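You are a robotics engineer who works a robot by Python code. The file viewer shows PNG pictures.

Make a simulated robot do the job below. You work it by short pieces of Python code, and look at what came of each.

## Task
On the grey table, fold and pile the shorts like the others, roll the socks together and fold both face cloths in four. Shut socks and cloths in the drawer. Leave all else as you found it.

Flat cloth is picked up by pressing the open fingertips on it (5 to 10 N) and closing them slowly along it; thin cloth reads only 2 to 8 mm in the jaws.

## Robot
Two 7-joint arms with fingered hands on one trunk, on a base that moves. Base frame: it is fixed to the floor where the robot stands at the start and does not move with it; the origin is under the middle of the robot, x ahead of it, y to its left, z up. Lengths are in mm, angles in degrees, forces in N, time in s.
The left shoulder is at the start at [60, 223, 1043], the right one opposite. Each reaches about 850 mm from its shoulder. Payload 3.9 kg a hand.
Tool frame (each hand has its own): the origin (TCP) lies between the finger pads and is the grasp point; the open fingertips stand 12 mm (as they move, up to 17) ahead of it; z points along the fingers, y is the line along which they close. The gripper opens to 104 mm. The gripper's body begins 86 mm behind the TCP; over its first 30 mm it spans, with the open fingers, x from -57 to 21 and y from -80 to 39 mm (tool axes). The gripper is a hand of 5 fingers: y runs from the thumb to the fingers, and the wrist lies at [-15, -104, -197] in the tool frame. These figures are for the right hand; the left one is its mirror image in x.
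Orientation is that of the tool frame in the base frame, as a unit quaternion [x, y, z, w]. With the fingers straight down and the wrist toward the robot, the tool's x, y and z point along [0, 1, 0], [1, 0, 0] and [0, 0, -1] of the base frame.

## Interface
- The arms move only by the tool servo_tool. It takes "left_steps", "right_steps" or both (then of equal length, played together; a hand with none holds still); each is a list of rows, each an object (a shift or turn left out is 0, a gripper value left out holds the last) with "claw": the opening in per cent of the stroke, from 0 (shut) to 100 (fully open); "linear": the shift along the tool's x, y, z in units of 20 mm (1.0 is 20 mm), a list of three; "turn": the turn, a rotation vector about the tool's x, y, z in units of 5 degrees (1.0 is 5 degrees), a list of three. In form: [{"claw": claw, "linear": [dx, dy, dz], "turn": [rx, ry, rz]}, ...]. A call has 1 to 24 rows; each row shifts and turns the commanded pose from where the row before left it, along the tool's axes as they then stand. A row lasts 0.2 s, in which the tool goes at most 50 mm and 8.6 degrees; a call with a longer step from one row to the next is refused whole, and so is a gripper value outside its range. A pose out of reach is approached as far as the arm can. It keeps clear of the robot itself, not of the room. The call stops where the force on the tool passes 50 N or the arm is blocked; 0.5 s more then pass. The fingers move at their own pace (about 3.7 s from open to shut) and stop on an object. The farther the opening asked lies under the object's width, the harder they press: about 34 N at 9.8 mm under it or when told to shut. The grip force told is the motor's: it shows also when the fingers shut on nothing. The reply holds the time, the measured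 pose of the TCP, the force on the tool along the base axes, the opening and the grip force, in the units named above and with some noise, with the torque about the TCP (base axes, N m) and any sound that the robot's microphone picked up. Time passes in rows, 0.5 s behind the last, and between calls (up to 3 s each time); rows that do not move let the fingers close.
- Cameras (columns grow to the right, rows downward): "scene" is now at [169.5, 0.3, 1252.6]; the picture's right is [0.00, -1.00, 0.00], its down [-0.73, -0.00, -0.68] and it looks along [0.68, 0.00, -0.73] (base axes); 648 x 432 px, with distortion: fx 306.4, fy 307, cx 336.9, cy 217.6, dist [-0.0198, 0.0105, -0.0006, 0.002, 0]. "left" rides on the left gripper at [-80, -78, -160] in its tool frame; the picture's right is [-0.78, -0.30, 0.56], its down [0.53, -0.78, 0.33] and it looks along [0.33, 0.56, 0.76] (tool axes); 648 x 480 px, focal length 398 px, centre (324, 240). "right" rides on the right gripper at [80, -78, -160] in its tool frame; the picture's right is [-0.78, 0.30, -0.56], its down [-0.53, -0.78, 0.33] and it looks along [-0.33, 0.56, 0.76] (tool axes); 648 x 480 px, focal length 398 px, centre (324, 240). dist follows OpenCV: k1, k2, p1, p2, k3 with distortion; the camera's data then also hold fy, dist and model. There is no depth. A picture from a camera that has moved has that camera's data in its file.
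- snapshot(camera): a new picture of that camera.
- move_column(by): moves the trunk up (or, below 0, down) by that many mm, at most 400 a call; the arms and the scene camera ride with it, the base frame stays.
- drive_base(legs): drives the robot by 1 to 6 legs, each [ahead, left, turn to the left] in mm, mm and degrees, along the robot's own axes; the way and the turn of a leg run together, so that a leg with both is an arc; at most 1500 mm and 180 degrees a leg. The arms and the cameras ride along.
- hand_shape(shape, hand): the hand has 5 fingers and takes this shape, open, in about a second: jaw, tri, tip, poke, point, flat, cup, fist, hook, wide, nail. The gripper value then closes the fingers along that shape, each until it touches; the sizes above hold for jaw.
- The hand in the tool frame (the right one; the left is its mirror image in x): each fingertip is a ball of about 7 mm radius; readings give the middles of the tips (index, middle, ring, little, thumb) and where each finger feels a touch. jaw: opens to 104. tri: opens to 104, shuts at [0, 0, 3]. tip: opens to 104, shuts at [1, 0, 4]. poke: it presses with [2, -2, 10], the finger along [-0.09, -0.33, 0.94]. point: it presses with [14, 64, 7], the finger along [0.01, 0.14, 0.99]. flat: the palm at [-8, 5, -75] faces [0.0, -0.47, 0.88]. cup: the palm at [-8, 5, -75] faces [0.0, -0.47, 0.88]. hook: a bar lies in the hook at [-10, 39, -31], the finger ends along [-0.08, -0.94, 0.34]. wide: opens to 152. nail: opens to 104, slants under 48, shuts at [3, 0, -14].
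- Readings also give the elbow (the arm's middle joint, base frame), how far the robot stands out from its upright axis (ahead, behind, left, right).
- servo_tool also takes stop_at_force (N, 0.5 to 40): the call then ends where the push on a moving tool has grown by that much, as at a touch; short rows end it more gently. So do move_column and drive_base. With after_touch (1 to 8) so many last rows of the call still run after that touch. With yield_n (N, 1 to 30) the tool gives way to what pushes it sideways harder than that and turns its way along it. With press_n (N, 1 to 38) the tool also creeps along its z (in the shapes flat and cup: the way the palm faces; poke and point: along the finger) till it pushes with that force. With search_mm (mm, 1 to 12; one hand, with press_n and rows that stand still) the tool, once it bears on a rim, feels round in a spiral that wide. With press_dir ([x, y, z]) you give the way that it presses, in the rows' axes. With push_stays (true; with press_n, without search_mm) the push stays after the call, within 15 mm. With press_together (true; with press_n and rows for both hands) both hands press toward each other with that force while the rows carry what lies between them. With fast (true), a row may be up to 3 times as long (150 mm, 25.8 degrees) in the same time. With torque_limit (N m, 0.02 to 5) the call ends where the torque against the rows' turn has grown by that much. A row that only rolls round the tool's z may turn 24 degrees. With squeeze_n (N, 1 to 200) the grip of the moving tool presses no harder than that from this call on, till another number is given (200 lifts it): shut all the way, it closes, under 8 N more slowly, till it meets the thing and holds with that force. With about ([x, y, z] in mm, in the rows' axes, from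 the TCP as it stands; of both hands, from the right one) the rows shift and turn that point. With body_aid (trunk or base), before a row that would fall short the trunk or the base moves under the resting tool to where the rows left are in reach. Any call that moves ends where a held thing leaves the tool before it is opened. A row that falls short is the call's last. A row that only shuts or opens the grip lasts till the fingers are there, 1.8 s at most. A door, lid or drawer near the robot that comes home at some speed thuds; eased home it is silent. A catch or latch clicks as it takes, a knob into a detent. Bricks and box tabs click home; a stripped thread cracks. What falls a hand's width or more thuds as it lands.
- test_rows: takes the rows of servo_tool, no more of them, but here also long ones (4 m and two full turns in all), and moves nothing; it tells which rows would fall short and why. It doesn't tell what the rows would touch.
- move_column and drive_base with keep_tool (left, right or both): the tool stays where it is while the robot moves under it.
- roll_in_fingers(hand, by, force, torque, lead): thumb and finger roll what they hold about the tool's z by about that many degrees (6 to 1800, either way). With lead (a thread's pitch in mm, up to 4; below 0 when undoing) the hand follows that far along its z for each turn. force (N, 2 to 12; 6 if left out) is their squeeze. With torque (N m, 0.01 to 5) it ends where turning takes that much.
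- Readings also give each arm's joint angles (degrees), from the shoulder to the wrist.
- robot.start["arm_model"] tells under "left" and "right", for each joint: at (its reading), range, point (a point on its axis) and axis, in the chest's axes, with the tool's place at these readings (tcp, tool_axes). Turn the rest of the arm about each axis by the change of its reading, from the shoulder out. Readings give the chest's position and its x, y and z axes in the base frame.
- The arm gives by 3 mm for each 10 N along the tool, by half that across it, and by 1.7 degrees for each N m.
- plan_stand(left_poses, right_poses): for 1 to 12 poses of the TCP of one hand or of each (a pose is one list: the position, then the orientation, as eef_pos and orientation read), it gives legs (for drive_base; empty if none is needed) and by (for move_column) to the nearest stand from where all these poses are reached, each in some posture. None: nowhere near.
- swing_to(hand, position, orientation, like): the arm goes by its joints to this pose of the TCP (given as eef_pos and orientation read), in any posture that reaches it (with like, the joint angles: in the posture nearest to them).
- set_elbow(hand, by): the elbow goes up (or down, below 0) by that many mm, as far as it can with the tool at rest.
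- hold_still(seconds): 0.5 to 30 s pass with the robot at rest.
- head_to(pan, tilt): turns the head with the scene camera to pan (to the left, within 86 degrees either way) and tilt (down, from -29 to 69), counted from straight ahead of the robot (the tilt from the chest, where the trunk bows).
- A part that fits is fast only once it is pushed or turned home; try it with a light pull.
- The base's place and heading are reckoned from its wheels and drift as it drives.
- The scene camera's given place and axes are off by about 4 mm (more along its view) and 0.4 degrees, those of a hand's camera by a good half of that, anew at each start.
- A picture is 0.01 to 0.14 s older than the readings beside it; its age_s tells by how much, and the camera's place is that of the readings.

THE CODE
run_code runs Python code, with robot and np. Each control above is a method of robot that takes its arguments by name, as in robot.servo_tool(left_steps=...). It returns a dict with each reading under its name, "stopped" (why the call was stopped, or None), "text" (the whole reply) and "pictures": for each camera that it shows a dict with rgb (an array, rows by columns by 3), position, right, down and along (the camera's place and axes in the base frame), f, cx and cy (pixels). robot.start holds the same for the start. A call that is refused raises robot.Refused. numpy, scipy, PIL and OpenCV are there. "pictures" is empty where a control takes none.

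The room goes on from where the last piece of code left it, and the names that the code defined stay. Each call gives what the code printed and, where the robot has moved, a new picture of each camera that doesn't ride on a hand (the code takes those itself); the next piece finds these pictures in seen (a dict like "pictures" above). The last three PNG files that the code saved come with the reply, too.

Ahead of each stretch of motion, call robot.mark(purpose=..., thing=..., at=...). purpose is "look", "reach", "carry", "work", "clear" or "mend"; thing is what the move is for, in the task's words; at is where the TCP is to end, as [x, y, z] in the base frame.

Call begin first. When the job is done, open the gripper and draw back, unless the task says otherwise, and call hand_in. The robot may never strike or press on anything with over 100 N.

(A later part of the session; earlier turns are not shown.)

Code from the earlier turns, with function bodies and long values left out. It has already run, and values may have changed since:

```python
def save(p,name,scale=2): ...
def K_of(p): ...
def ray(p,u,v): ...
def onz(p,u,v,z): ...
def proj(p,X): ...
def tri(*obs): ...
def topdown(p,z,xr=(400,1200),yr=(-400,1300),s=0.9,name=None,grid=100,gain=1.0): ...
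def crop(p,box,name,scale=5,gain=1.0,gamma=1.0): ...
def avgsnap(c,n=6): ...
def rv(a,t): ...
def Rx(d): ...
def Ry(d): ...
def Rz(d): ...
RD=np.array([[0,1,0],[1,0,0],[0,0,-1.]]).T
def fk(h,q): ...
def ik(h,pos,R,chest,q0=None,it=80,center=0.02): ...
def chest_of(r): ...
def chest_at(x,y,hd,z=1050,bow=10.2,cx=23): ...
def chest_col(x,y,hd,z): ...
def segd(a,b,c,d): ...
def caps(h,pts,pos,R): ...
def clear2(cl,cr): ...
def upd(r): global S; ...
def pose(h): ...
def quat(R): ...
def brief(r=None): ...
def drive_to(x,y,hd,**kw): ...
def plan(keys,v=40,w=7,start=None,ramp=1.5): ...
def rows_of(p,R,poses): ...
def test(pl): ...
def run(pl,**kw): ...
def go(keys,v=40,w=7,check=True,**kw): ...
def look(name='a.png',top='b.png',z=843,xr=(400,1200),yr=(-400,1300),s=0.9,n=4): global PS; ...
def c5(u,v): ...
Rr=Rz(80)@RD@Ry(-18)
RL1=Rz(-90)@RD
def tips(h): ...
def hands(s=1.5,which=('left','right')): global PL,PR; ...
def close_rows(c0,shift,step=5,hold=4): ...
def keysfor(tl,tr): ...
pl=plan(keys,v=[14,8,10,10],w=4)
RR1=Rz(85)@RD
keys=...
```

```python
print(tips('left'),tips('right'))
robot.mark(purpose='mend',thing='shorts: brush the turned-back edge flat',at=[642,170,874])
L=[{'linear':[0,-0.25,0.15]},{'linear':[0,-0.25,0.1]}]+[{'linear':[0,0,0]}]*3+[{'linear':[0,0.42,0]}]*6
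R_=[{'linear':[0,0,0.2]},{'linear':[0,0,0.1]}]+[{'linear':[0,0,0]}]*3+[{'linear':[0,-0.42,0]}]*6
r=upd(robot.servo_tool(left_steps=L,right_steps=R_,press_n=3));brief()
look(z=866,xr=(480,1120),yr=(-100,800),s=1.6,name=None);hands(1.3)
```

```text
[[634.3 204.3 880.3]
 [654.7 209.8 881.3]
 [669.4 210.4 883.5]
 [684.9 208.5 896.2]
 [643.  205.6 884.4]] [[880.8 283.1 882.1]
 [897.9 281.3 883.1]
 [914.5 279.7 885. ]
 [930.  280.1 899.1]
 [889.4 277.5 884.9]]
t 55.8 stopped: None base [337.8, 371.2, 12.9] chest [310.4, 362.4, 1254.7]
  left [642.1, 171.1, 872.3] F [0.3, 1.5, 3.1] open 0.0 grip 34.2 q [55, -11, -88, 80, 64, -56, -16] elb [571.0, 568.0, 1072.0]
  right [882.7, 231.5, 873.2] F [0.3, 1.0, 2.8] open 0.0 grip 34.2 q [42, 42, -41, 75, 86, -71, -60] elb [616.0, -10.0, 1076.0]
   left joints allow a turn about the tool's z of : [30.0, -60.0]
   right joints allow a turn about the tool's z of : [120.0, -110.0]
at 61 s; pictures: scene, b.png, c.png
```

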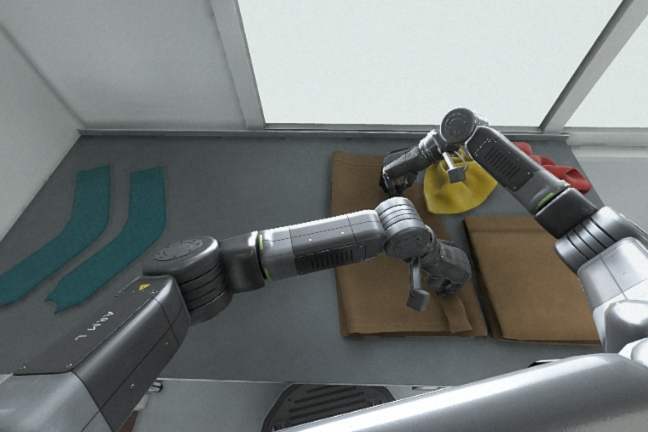

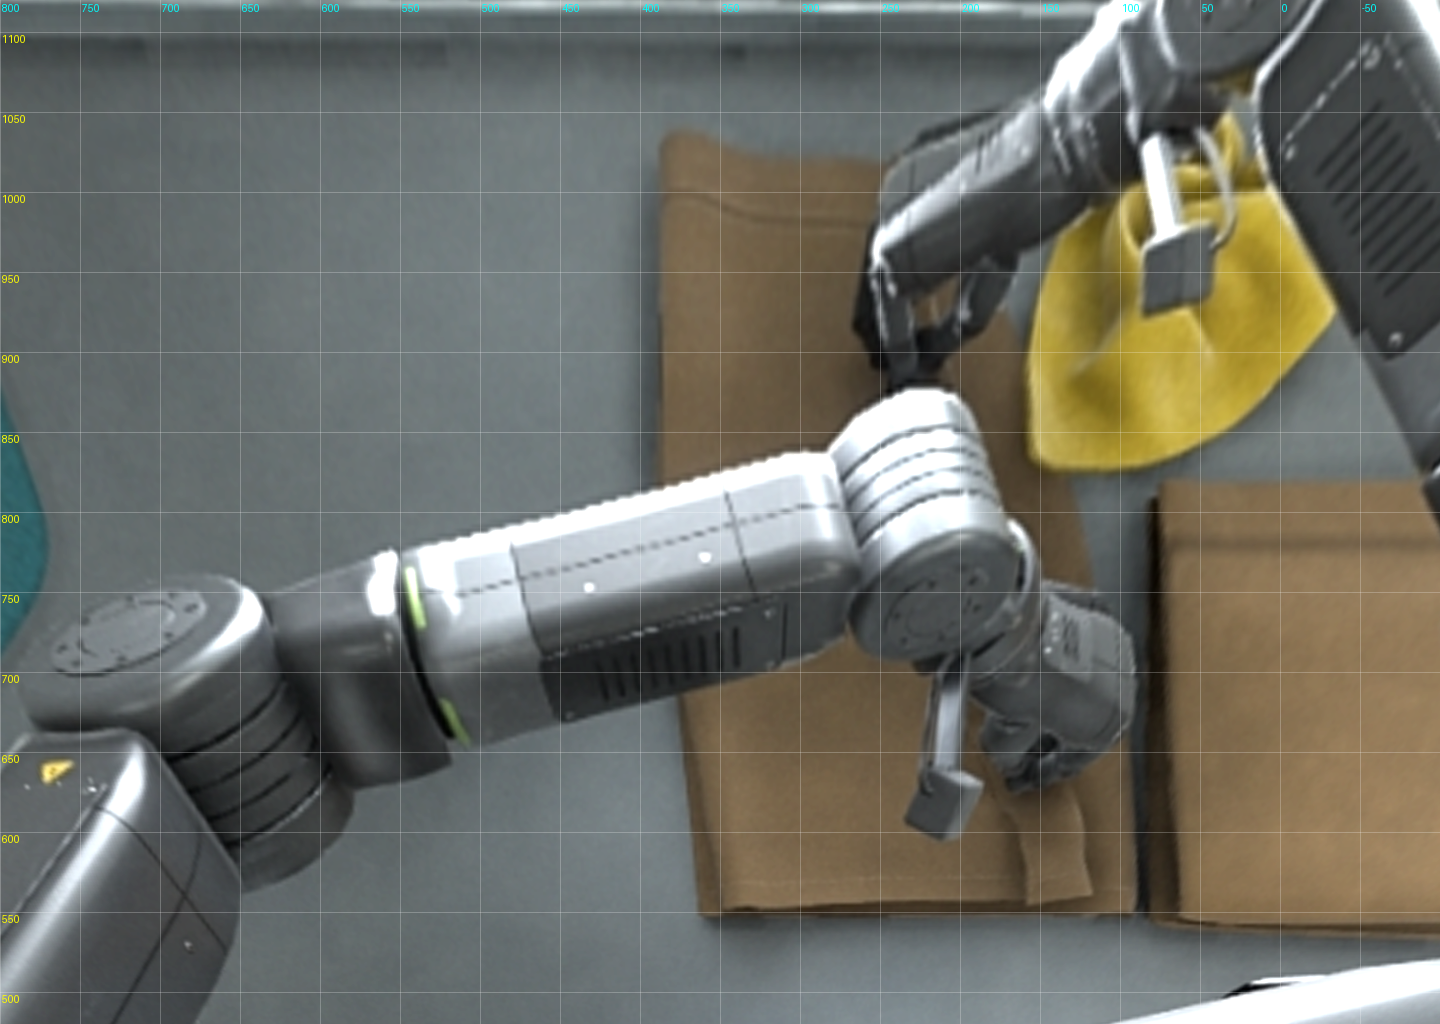

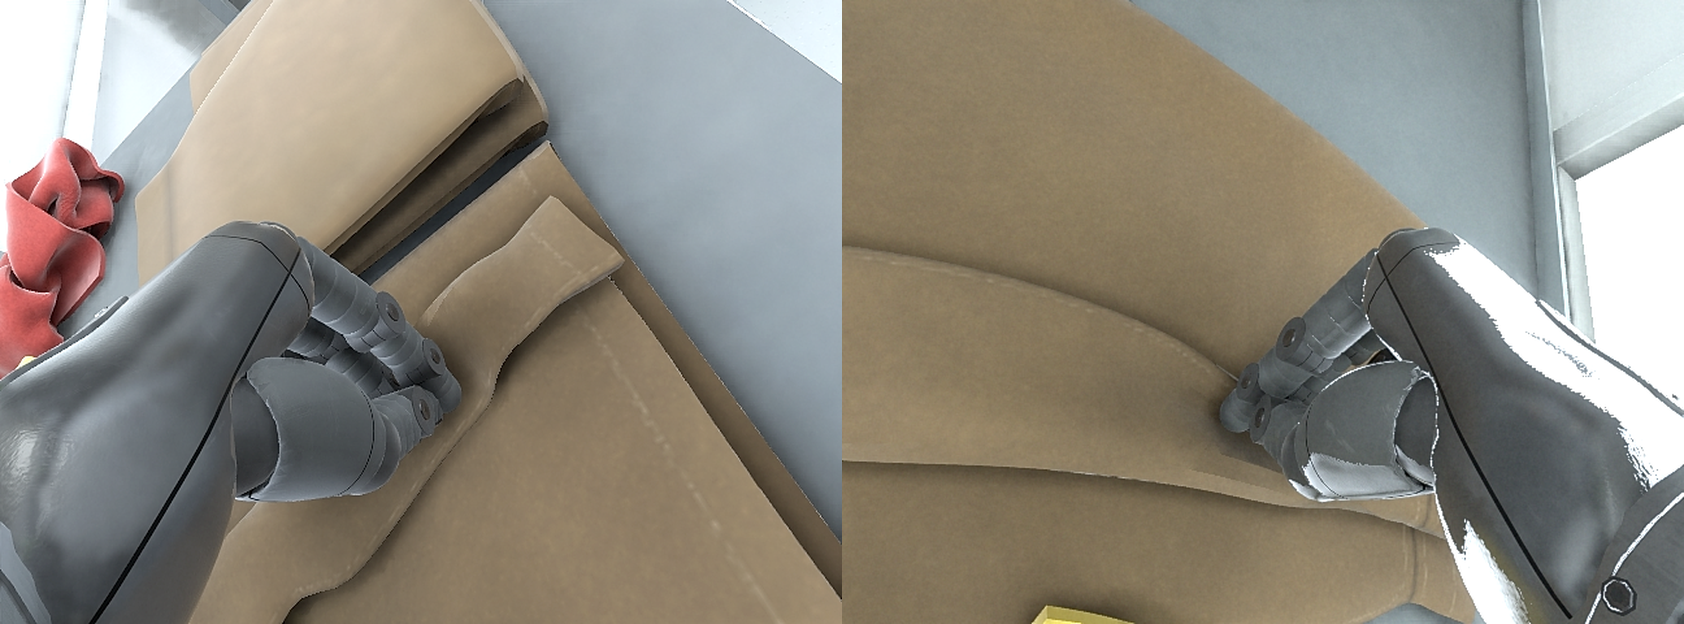

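```python
robot.mark(purpose='mend',thing='shorts: slide back, hold down and brush the edge flat',at=[888,300,873])
L=[{'linear':[0,-f,0]} for f in (0.3,0.6,0.7,0.7,0.7,0.5)]
R_=[{'linear':[0,f,0]} for f in (0.3,0.6,0.7,0.7,0.7,0.5)]
r=upd(robot.servo_tool(left_steps=L,right_steps=R_,press_n=4));brief()
RLp=Rz(-65)@RD
p,_=pose('left')
r=go({'left':[(p+[5,5,25],RL1),([740,390,925],Rz(-75)@RD),([835,428,905],RLp),([845,425,882],RLp)]},v=[20,40,35,15]);brief()
look(z=866,xr=(480,1120),yr=(-100,800),s=1.6,name=None);hands(1.3)
```

```text
t 63.7 stopped: None base [337.8, 371.1, 12.9] chest [310.4, 363.1, 1254.7]
  left [642.0, 239.6, 872.1] F [0.3, -1.2, 3.7] open 0.0 grip 33.8 q [55, 1, -87, 91, 65, -56, -17] elb [565.0, 636.0, 1067.0]
  right [889.3, 299.4, 872.4] F [-0.4, -1.5, 3.4] open 0.0 grip 33.7 q [45, 34, -44, 73, 80, -69, -54] elb [637.0, 33.0, 1069.0]
   left joints allow a turn about the tool's z of : [70.0, -90.0]
   right joints allow a turn about the tool's z of : [120.0, -70.0]
t 67.3 stopped: None base [337.8, 371.1, 12.9] chest [311.1, 363.9, 1255.4]
  left [844.6, 426.5, 881.3] F [0.4, 0.0, 0.3] open 0.0 grip 34.2 q [61, 12, -73, 68, 78, -55, -32] elb [567.0, 704.0, 1103.0]
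  right [889.3, 299.7, 872.5] F [-0.2, -0.7, 3.5] open 0.0 grip 33.9 q [45, 34, -44, 73, 80, -69, -55] elb [636.0, 33.0, 1069.0]
   left joints allow a turn about the tool's z of : [50.0, -140.0]
at 73 s; pictures: scene, b.png, c.png
```

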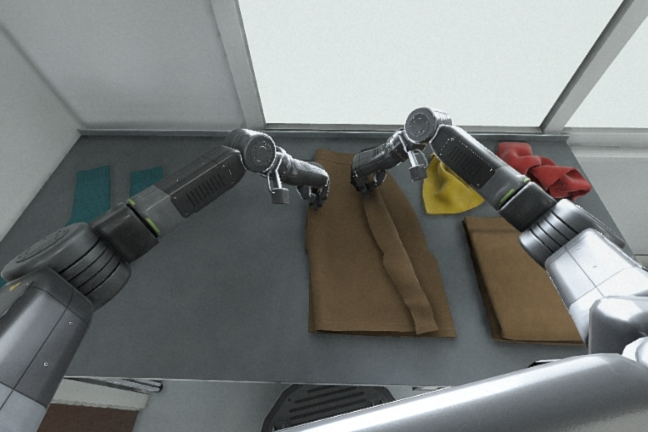

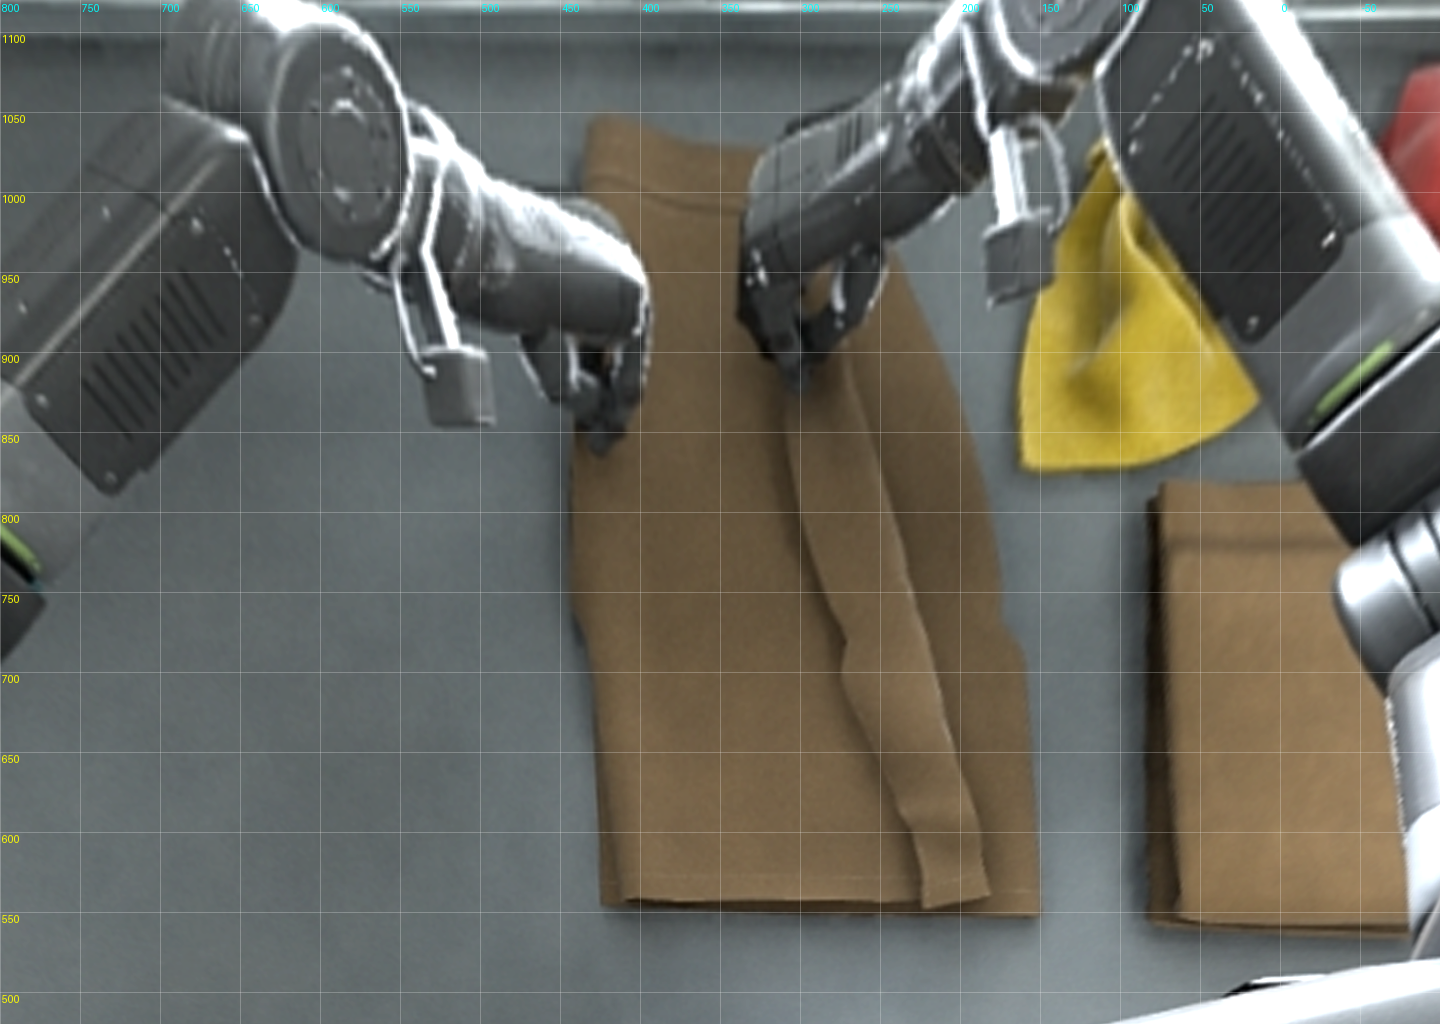

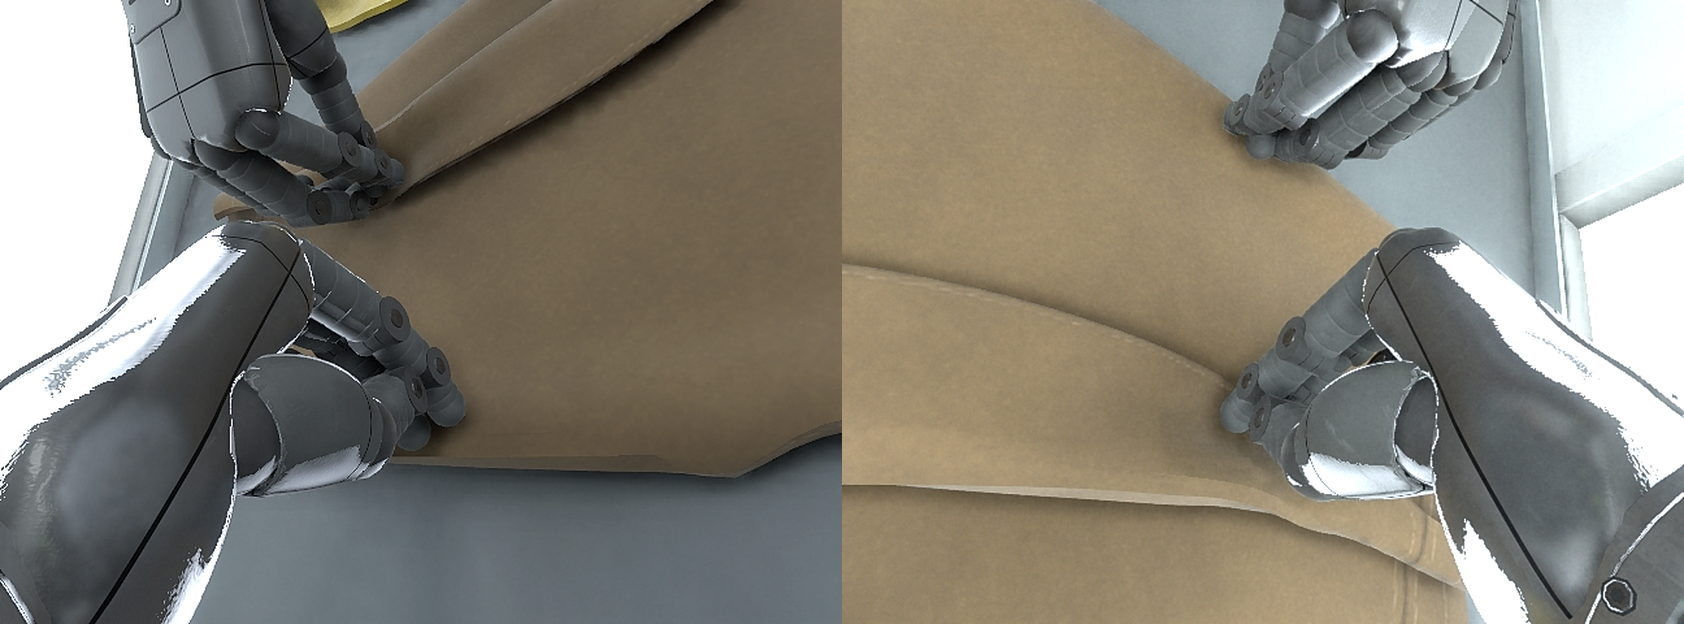

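```python
def shift_rows(h,d,n,extra=0,**kw):
    _,R=pose(h);w=np.minimum(1,np.minimum(np.arange(n)+0.7,n-np.arange(n)-0.3)/1.5);w/=w.sum()
    return [dict({'linear':(R.T@np.array(d,float)*f/20).tolist()},**kw) for f in w]+[dict({'linear':[0,0,0]},**kw) for i in range(extra)]
robot.mark(purpose='mend',thing='shorts: hold down and brush the edge flat',at=[880,198,870])
r=upd(robot.servo_tool(left_steps=shift_rows('left',[3,-14,-6],2,5),press_n=9,push_stays=True));brief()
r=upd(robot.servo_tool(right_steps=shift_rows('right',[-12,-102,0],12),press_n=3));brief()
look(z=866,xr=(480,1120),yr=(-100,800),s=1.6,name=None);hands(1.3)
```

```text
t 75.0 stopped: None base [337.8, 371.1, 12.9] chest [309.8, 363.8, 1255.4]
  left [849.0, 412.3, 867.1] F [-1.7, 0.3, 9.2] open 0.0 grip 33.8 q [60, 9, -74, 64, 78, -54, -34] elb [571.0, 686.0, 1097.0]
  right [889.2, 299.6, 872.5] F [0.4, -0.7, 3.1] open 0.0 grip 34.2 q [45, 34, -44, 73, 80, -69, -55] elb [637.0, 33.0, 1069.0]
   left_mean force : [-0.82, 0.39, 6.96]
   left_still pressing with : 9
   right_mean force : [0.37, -0.77, 3.22]
   left joints allow a turn about the tool's z of : [40.0, -130.0]
t 78.3 stopped: None base [337.8, 371.1, 12.9] chest [310.1, 363.4, 1255.4]
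  left [849.2, 412.1, 867.1] F [-1.2, 0.0, 8.8] open 0.0 grip 33.6 q [60, 9, -74, 64, 78, -54, -34] elb [571.0, 687.0, 1097.0]
  right [876.5, 199.1, 869.4] F [0.1, 0.5, 1.5] open 0.0 grip 34.2 q [39, 45, -38, 76, 88, -72, -64] elb [603.0, -27.0, 1078.0]
   left_still pressing with : 9
   right joints allow a turn about the tool's z of : [270.0, -120.0]
at 84 s; pictures: scene, b.png, c.png
```

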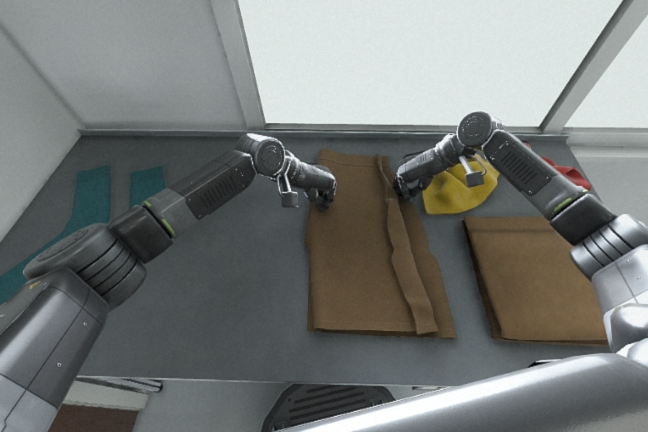

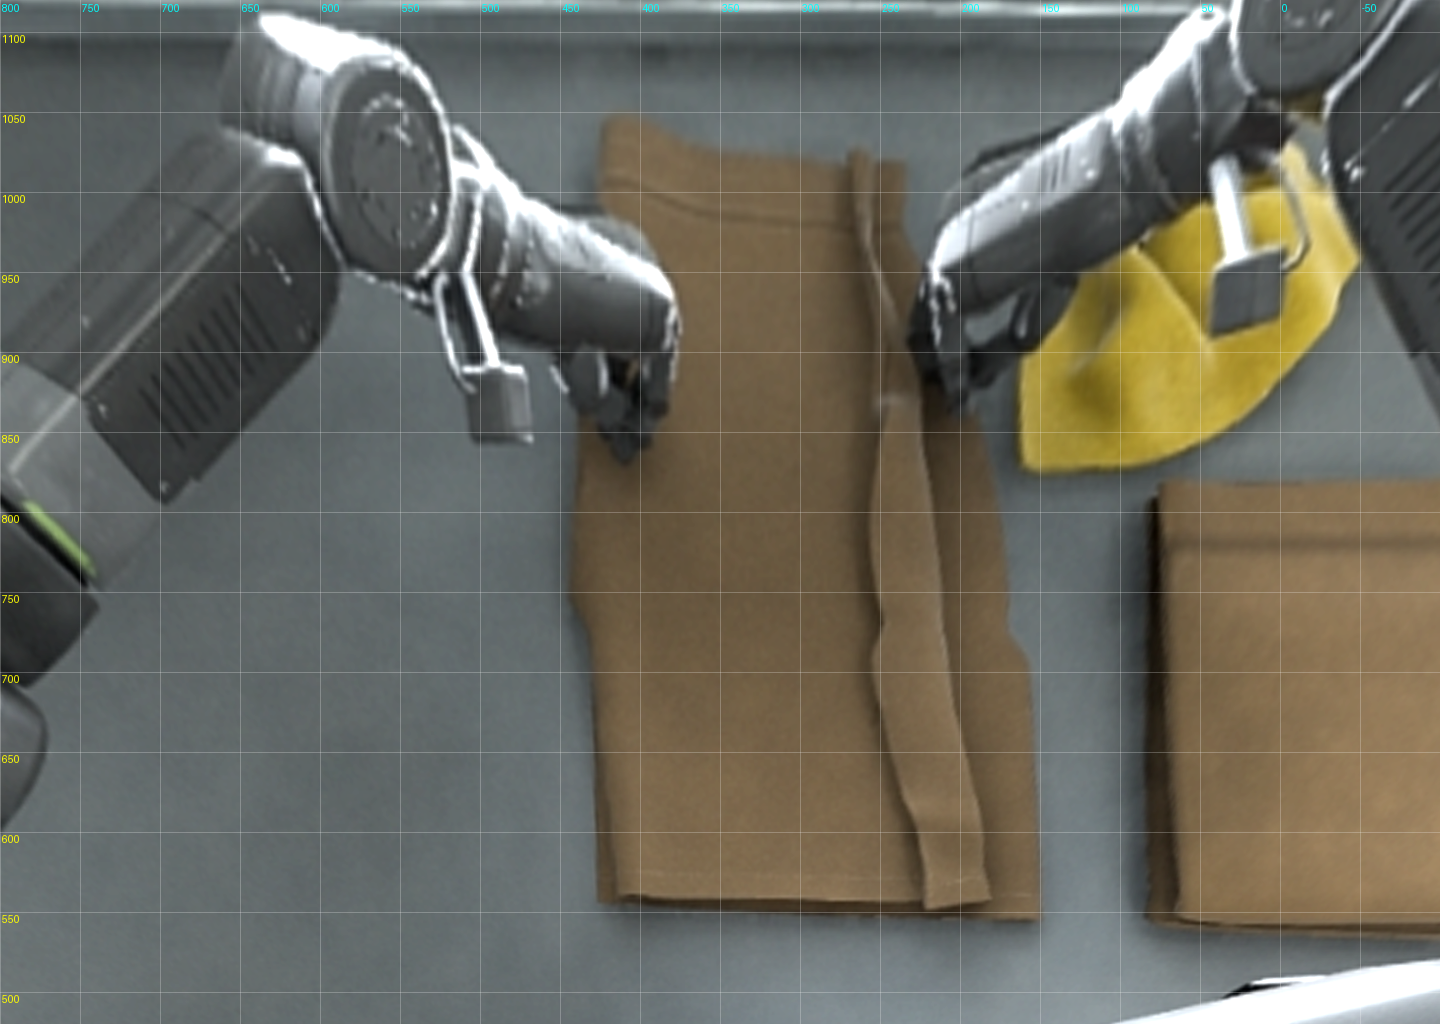

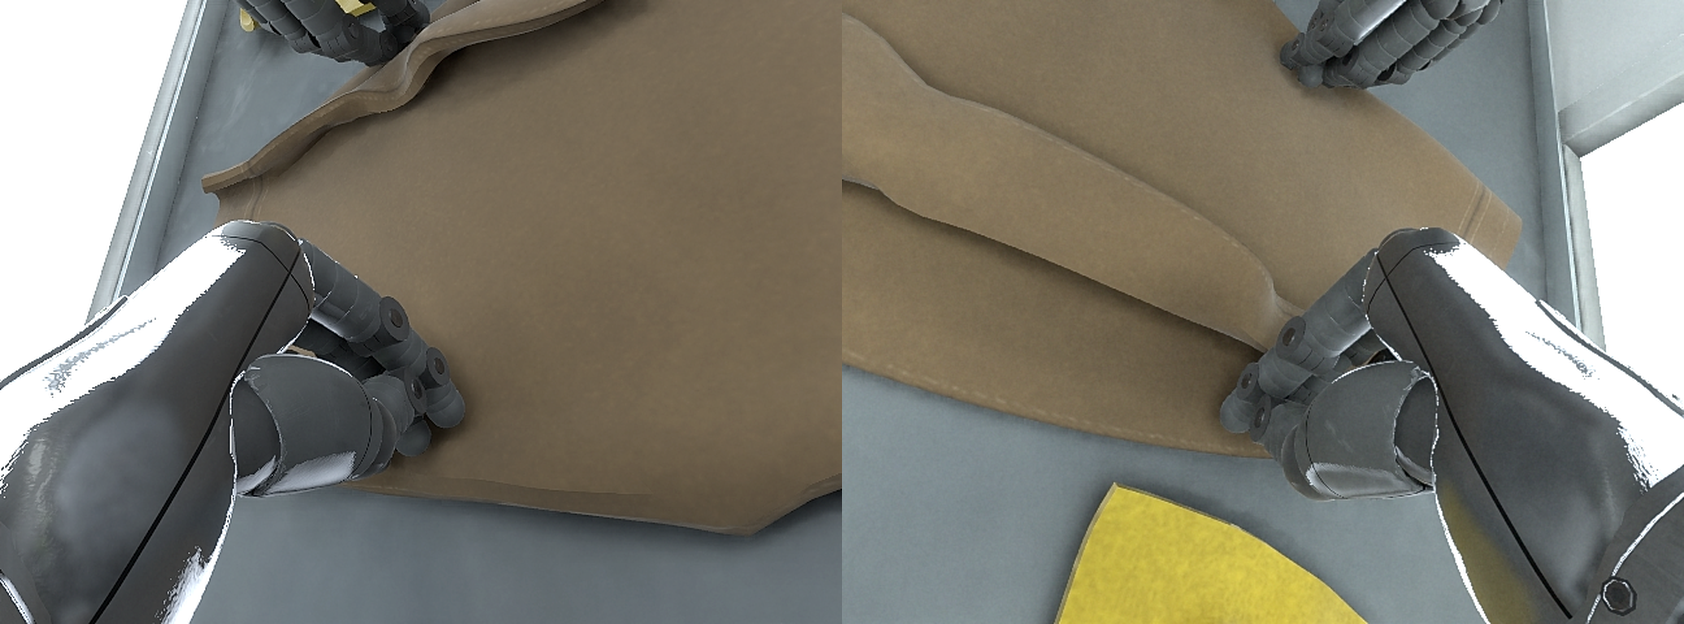

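```python
robot.mark(purpose='mend',thing='shorts: sweep the raised edge over',at=[775,160,872])
p,_=pose('right')
RR2=Rz(95)@RD
keys={'right':[(p+[0,-3,30],RR1,20),([835,215,935],RR1,55),([782,243,915],RR2,55),([778,246,873],RR2,55)]}
r=go(keys,v=[15,16,16,12]);brief();print(tips('right'))
hands(1.3)
```

```text
t 88.8 stopped: None base [337.8, 371.1, 12.9] chest [309.8, 363.3, 1255.4]
  left [849.2, 412.0, 867.2] F [-1.0, 0.0, 8.8] open 0.0 grip 34.0 q [60, 9, -74, 64, 78, -54, -34] elb [571.0, 686.0, 1097.0]
  right [778.3, 245.7, 873.7] F [0.1, -0.1, 0.3] open 56.2 grip 0.0 q [30, 49, -40, 98, 86, -70, -56] elb [571.0, -51.0, 1071.0]
   left_still pressing with : 9
   right joints allow a turn about the tool's z of : [160.0, -150.0]
[[768.7 279.5 870.1]
 [786.2 281.3 869. ]
 [802.9 284.4 874.1]
 [817.6 287.1 884.6]
 [781.3 208.4 871.6]]
at 89 s; pictures: scene, c.png
```

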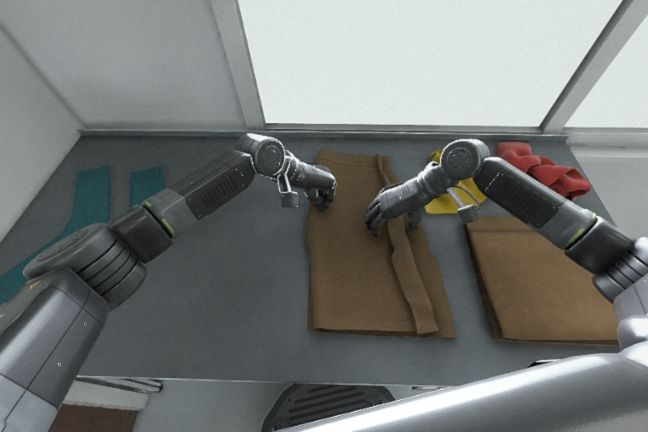

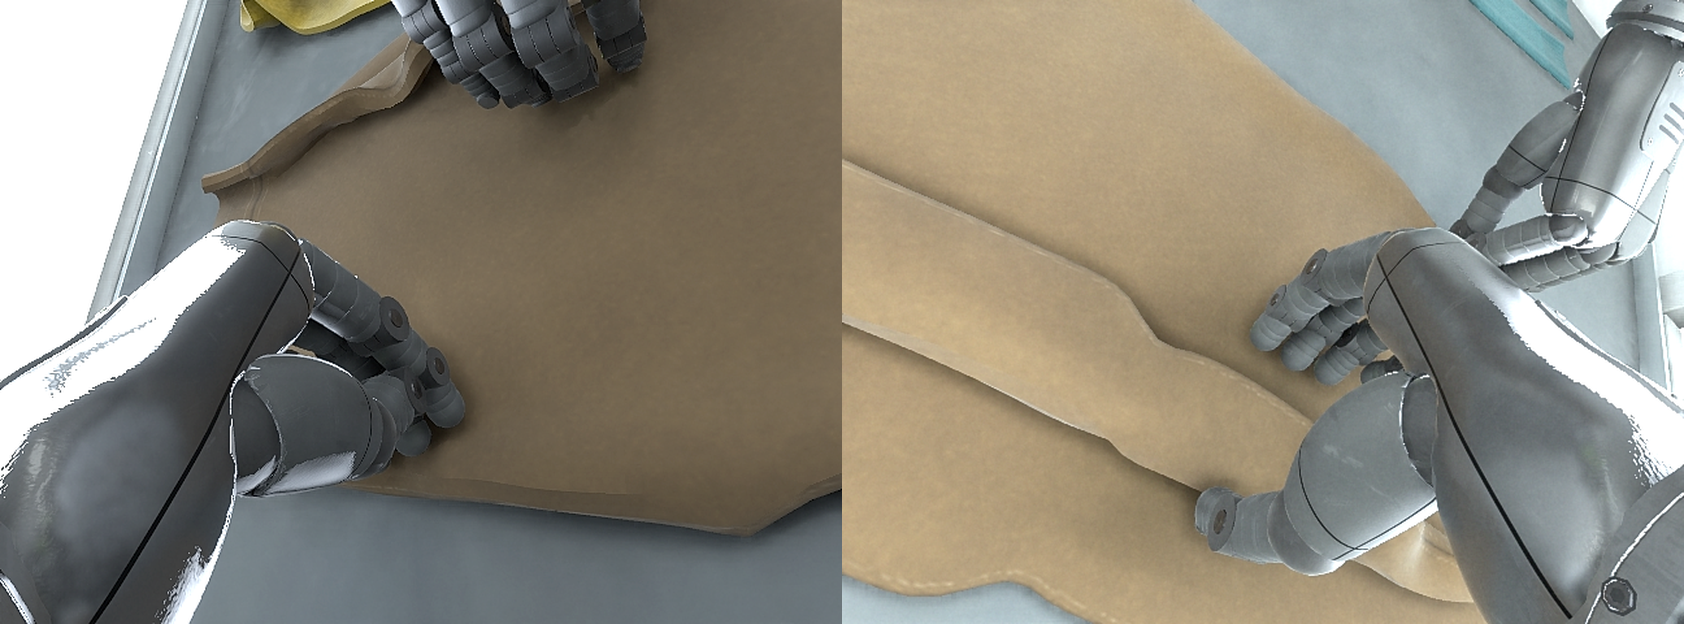

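```python
keys={'right':[([778,228,871],RR2,55),([777,190,871],RR2,45),([775,158,872],RR2,35)]}
r=go(keys,v=9);brief();print(tips('right'))
look(z=866,xr=(480,1120),yr=(-100,800),s=1.6,name=None);hands(1.3)
```

```text
t 90.3 stopped: stopped in row 6 (right hand): the held thing left the tool; the commanded pose is now the measured one base [337.8, 371.1, 12.9] chest [309.8, 363.0, 1255.4]
  left [849.0, 412.0, 867.2] F [-0.3, -0.2, 8.7] open 0.0 grip 33.5 q [60, 9, -74, 64, 78, -54, -34] elb [570.0, 687.0, 1097.0]
  right [777.6, 204.3, 871.5] F [0.8, 0.1, 1.5] open 44.3 grip 0.0 q [27, 54, -37, 97, 90, -70, -62] elb [554.0, -75.0, 1084.0]
   left_still pressing with : 9
   right joints allow a turn about the tool's z of : [170.0, -140.0]
[[769.2 234.5 867.2]
 [786.  237.3 868.2]
 [801.5 238.  872. ]
 [817.4 241.3 883.3]
 [780.2 173.2 868.3]]
at 90 s; pictures: scene, b.png, c.png
```

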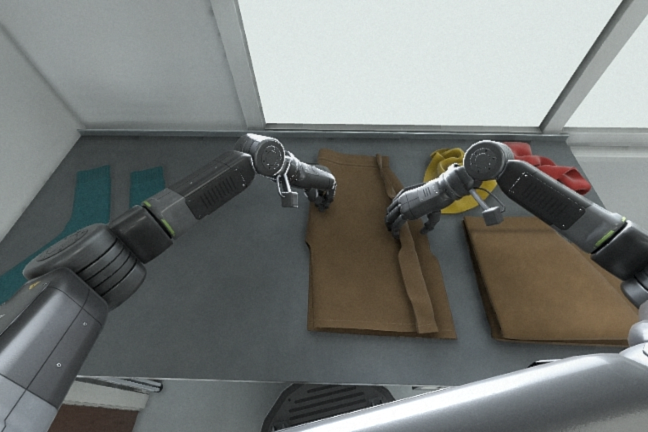

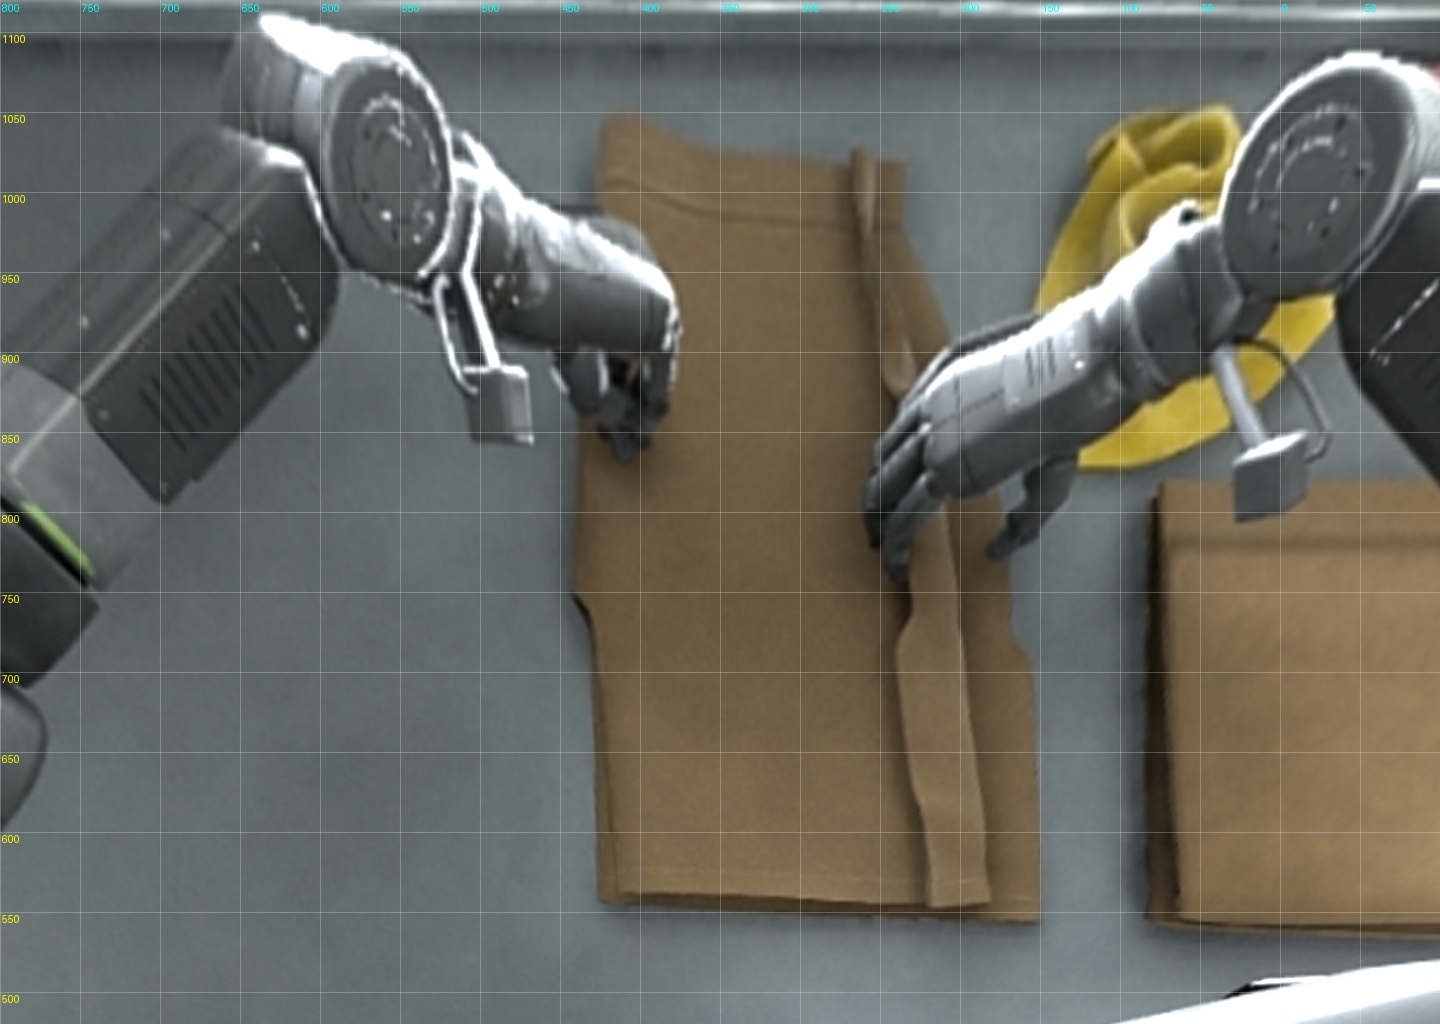

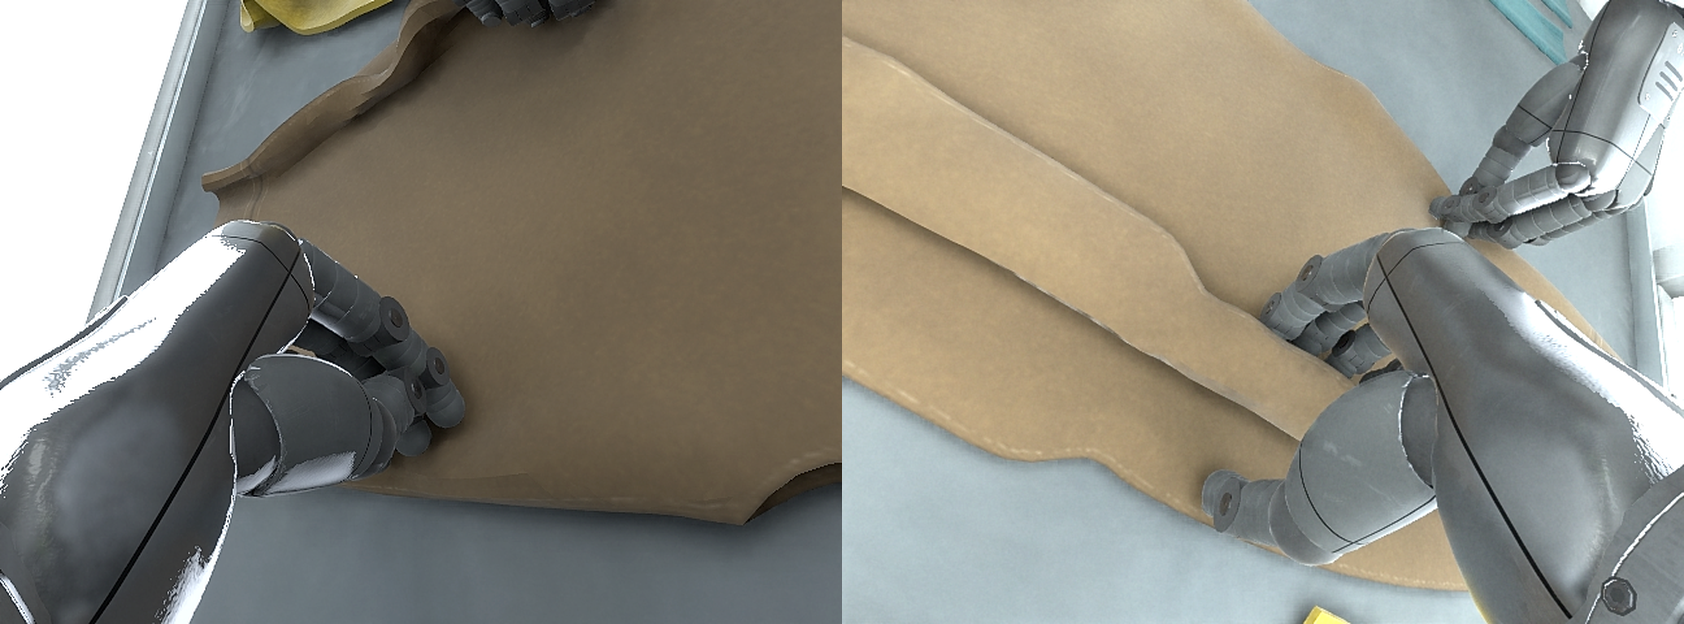

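```python
keys={'right':[([777,180,873],RR2,45),([775,148,873],RR2,45)]}
r=go(keys,v=9);brief();print(tips('right'))
look(z=866,xr=(480,1120),yr=(-100,800),s=1.6,name=None);hands(1.3)
```

```text
t 92.4 stopped: None base [337.8, 371.1, 12.9] chest [309.8, 362.7, 1255.4]
  left [849.0, 412.0, 867.2] F [-0.3, -0.2, 8.5] open 0.0 grip 34.6 q [60, 9, -74, 64, 78, -54, -34] elb [570.0, 687.0, 1097.0]
  right [775.0, 147.4, 873.5] F [0.2, 0.2, 0.3] open 47.5 grip 0.1 q [22, 61, -33, 95, 97, -70, -70] elb [535.0, -101.0, 1105.0]
   left_still pressing with : 9
   right joints allow a turn about the tool's z of : [150.0, -140.0]
[[766.6 177.6 869.1]
 [783.2 179.4 870.8]
 [798.9 181.1 873.8]
 [814.8 184.4 885.2]
 [777.6 116.3 870.4]]
at 93 s; pictures: scene, b.png, c.png
```

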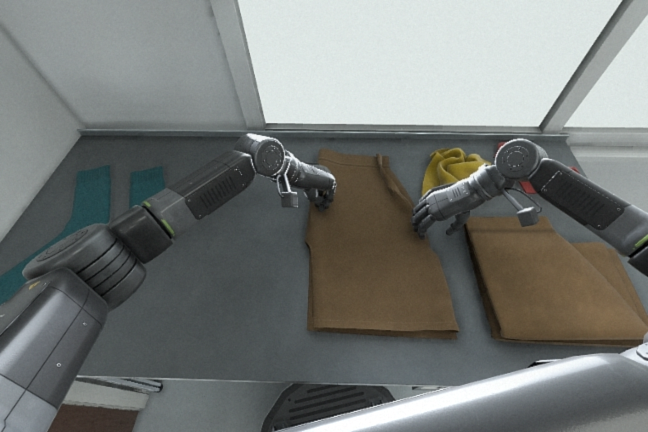

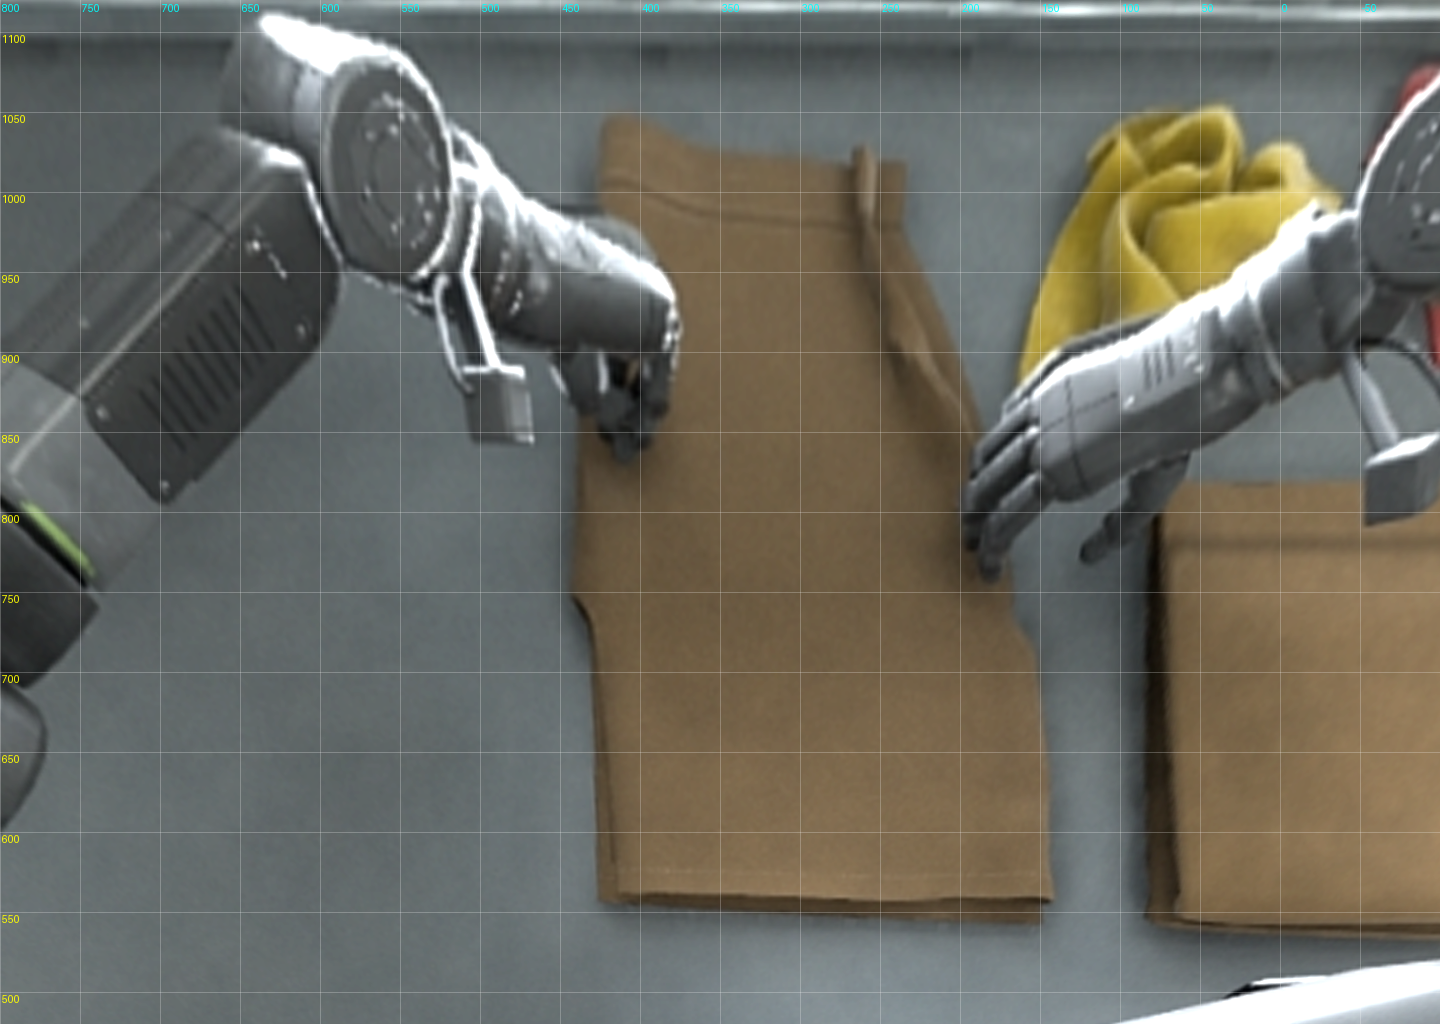

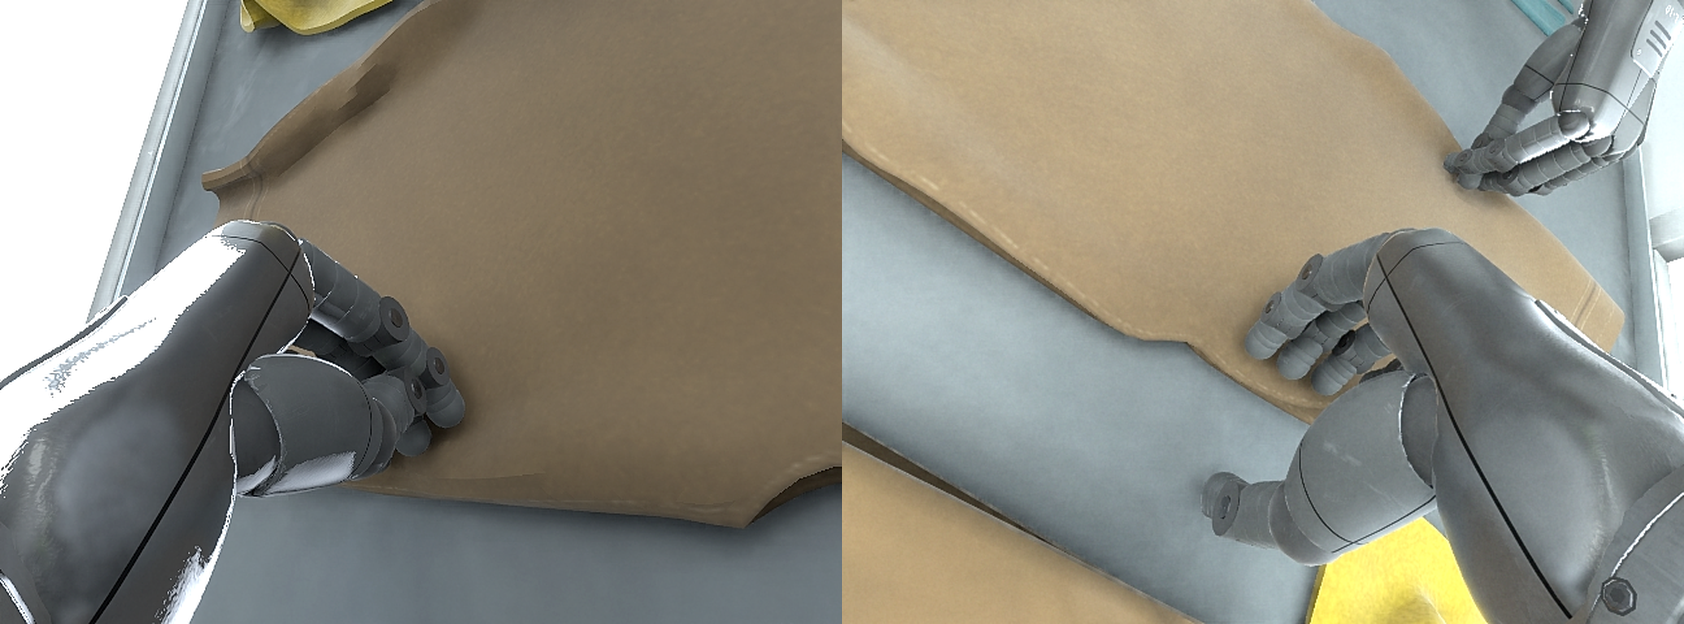

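```python
robot.mark(purpose='mend',thing='shorts: sweep the raised edge over at the waist',at=[962,200,874])
RR3=Rz(90)@RD@Ry(-8)
keys={'right':[([785,155,900],RR2,45),([870,215,935],RR3,30),([950,262,920],RR3,30),([955,263,876],RR3,30)]}
r=go(keys,v=[15,30,25,14]);brief();print(tips('right'))
keys={'right':[([957,245,874],RR3,30),([964,200,874],RR3,30)]}
r=go(keys,v=9);brief();print(tips('right'))
look(z=866,xr=(480,1120),yr=(-100,800),s=1.6,name=None);hands(1.3)
```

```text
t 96.0 stopped: None base [337.8, 371.1, 12.9] chest [310.7, 363.7, 1255.4]
  left [849.1, 412.0, 867.2] F [-0.7, -0.4, 8.7] open 0.0 grip 33.9 q [60, 9, -74, 64, 78, -54, -33] elb [570.0, 687.0, 1097.0]
  right [955.1, 264.3, 874.8] F [0.3, -0.1, 0.0] open 31.0 grip 0.1 q [51, 30, -40, 56, 81, -71, -76] elb [658.0, 56.0, 1083.0]
   left_still pressing with : 9
   right joints allow a turn about the tool's z of : [210.0, -30.0]
[[949.2 287.2 870.3]
 [966.3 286.  872.3]
 [981.5 286.9 878.8]
 [995.8 290.2 893.1]
 [956.  241.2 871.1]]
t 98.2 stopped: None base [337.8, 371.1, 12.9] chest [310.7, 363.5, 1255.4]
  left [849.2, 411.9, 867.2] F [-0.8, -0.3, 9.0] open 0.0 grip 34.6 q [60, 9, -74, 64, 78, -54, -33] elb [570.0, 687.0, 1097.0]
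  right [963.8, 199.3, 874.4] F [0.4, 0.6, 0.0] open 31.3 grip 0.1 q [50, 34, -37, 52, 84, -74, -83] elb [653.0, 33.0, 1091.0]
   left_still pressing with : 9
   right joints allow a turn about the tool's z of : [210.0, -30.0]
[[ 958.1  222.2  869.7]
 [ 975.2  220.8  871.8]
 [ 990.4  221.7  878.5]
 [1004.6  225.   892.8]
 [ 964.5  176.2  870.9]]
at 98 s; pictures: scene, b.png, c.png
```

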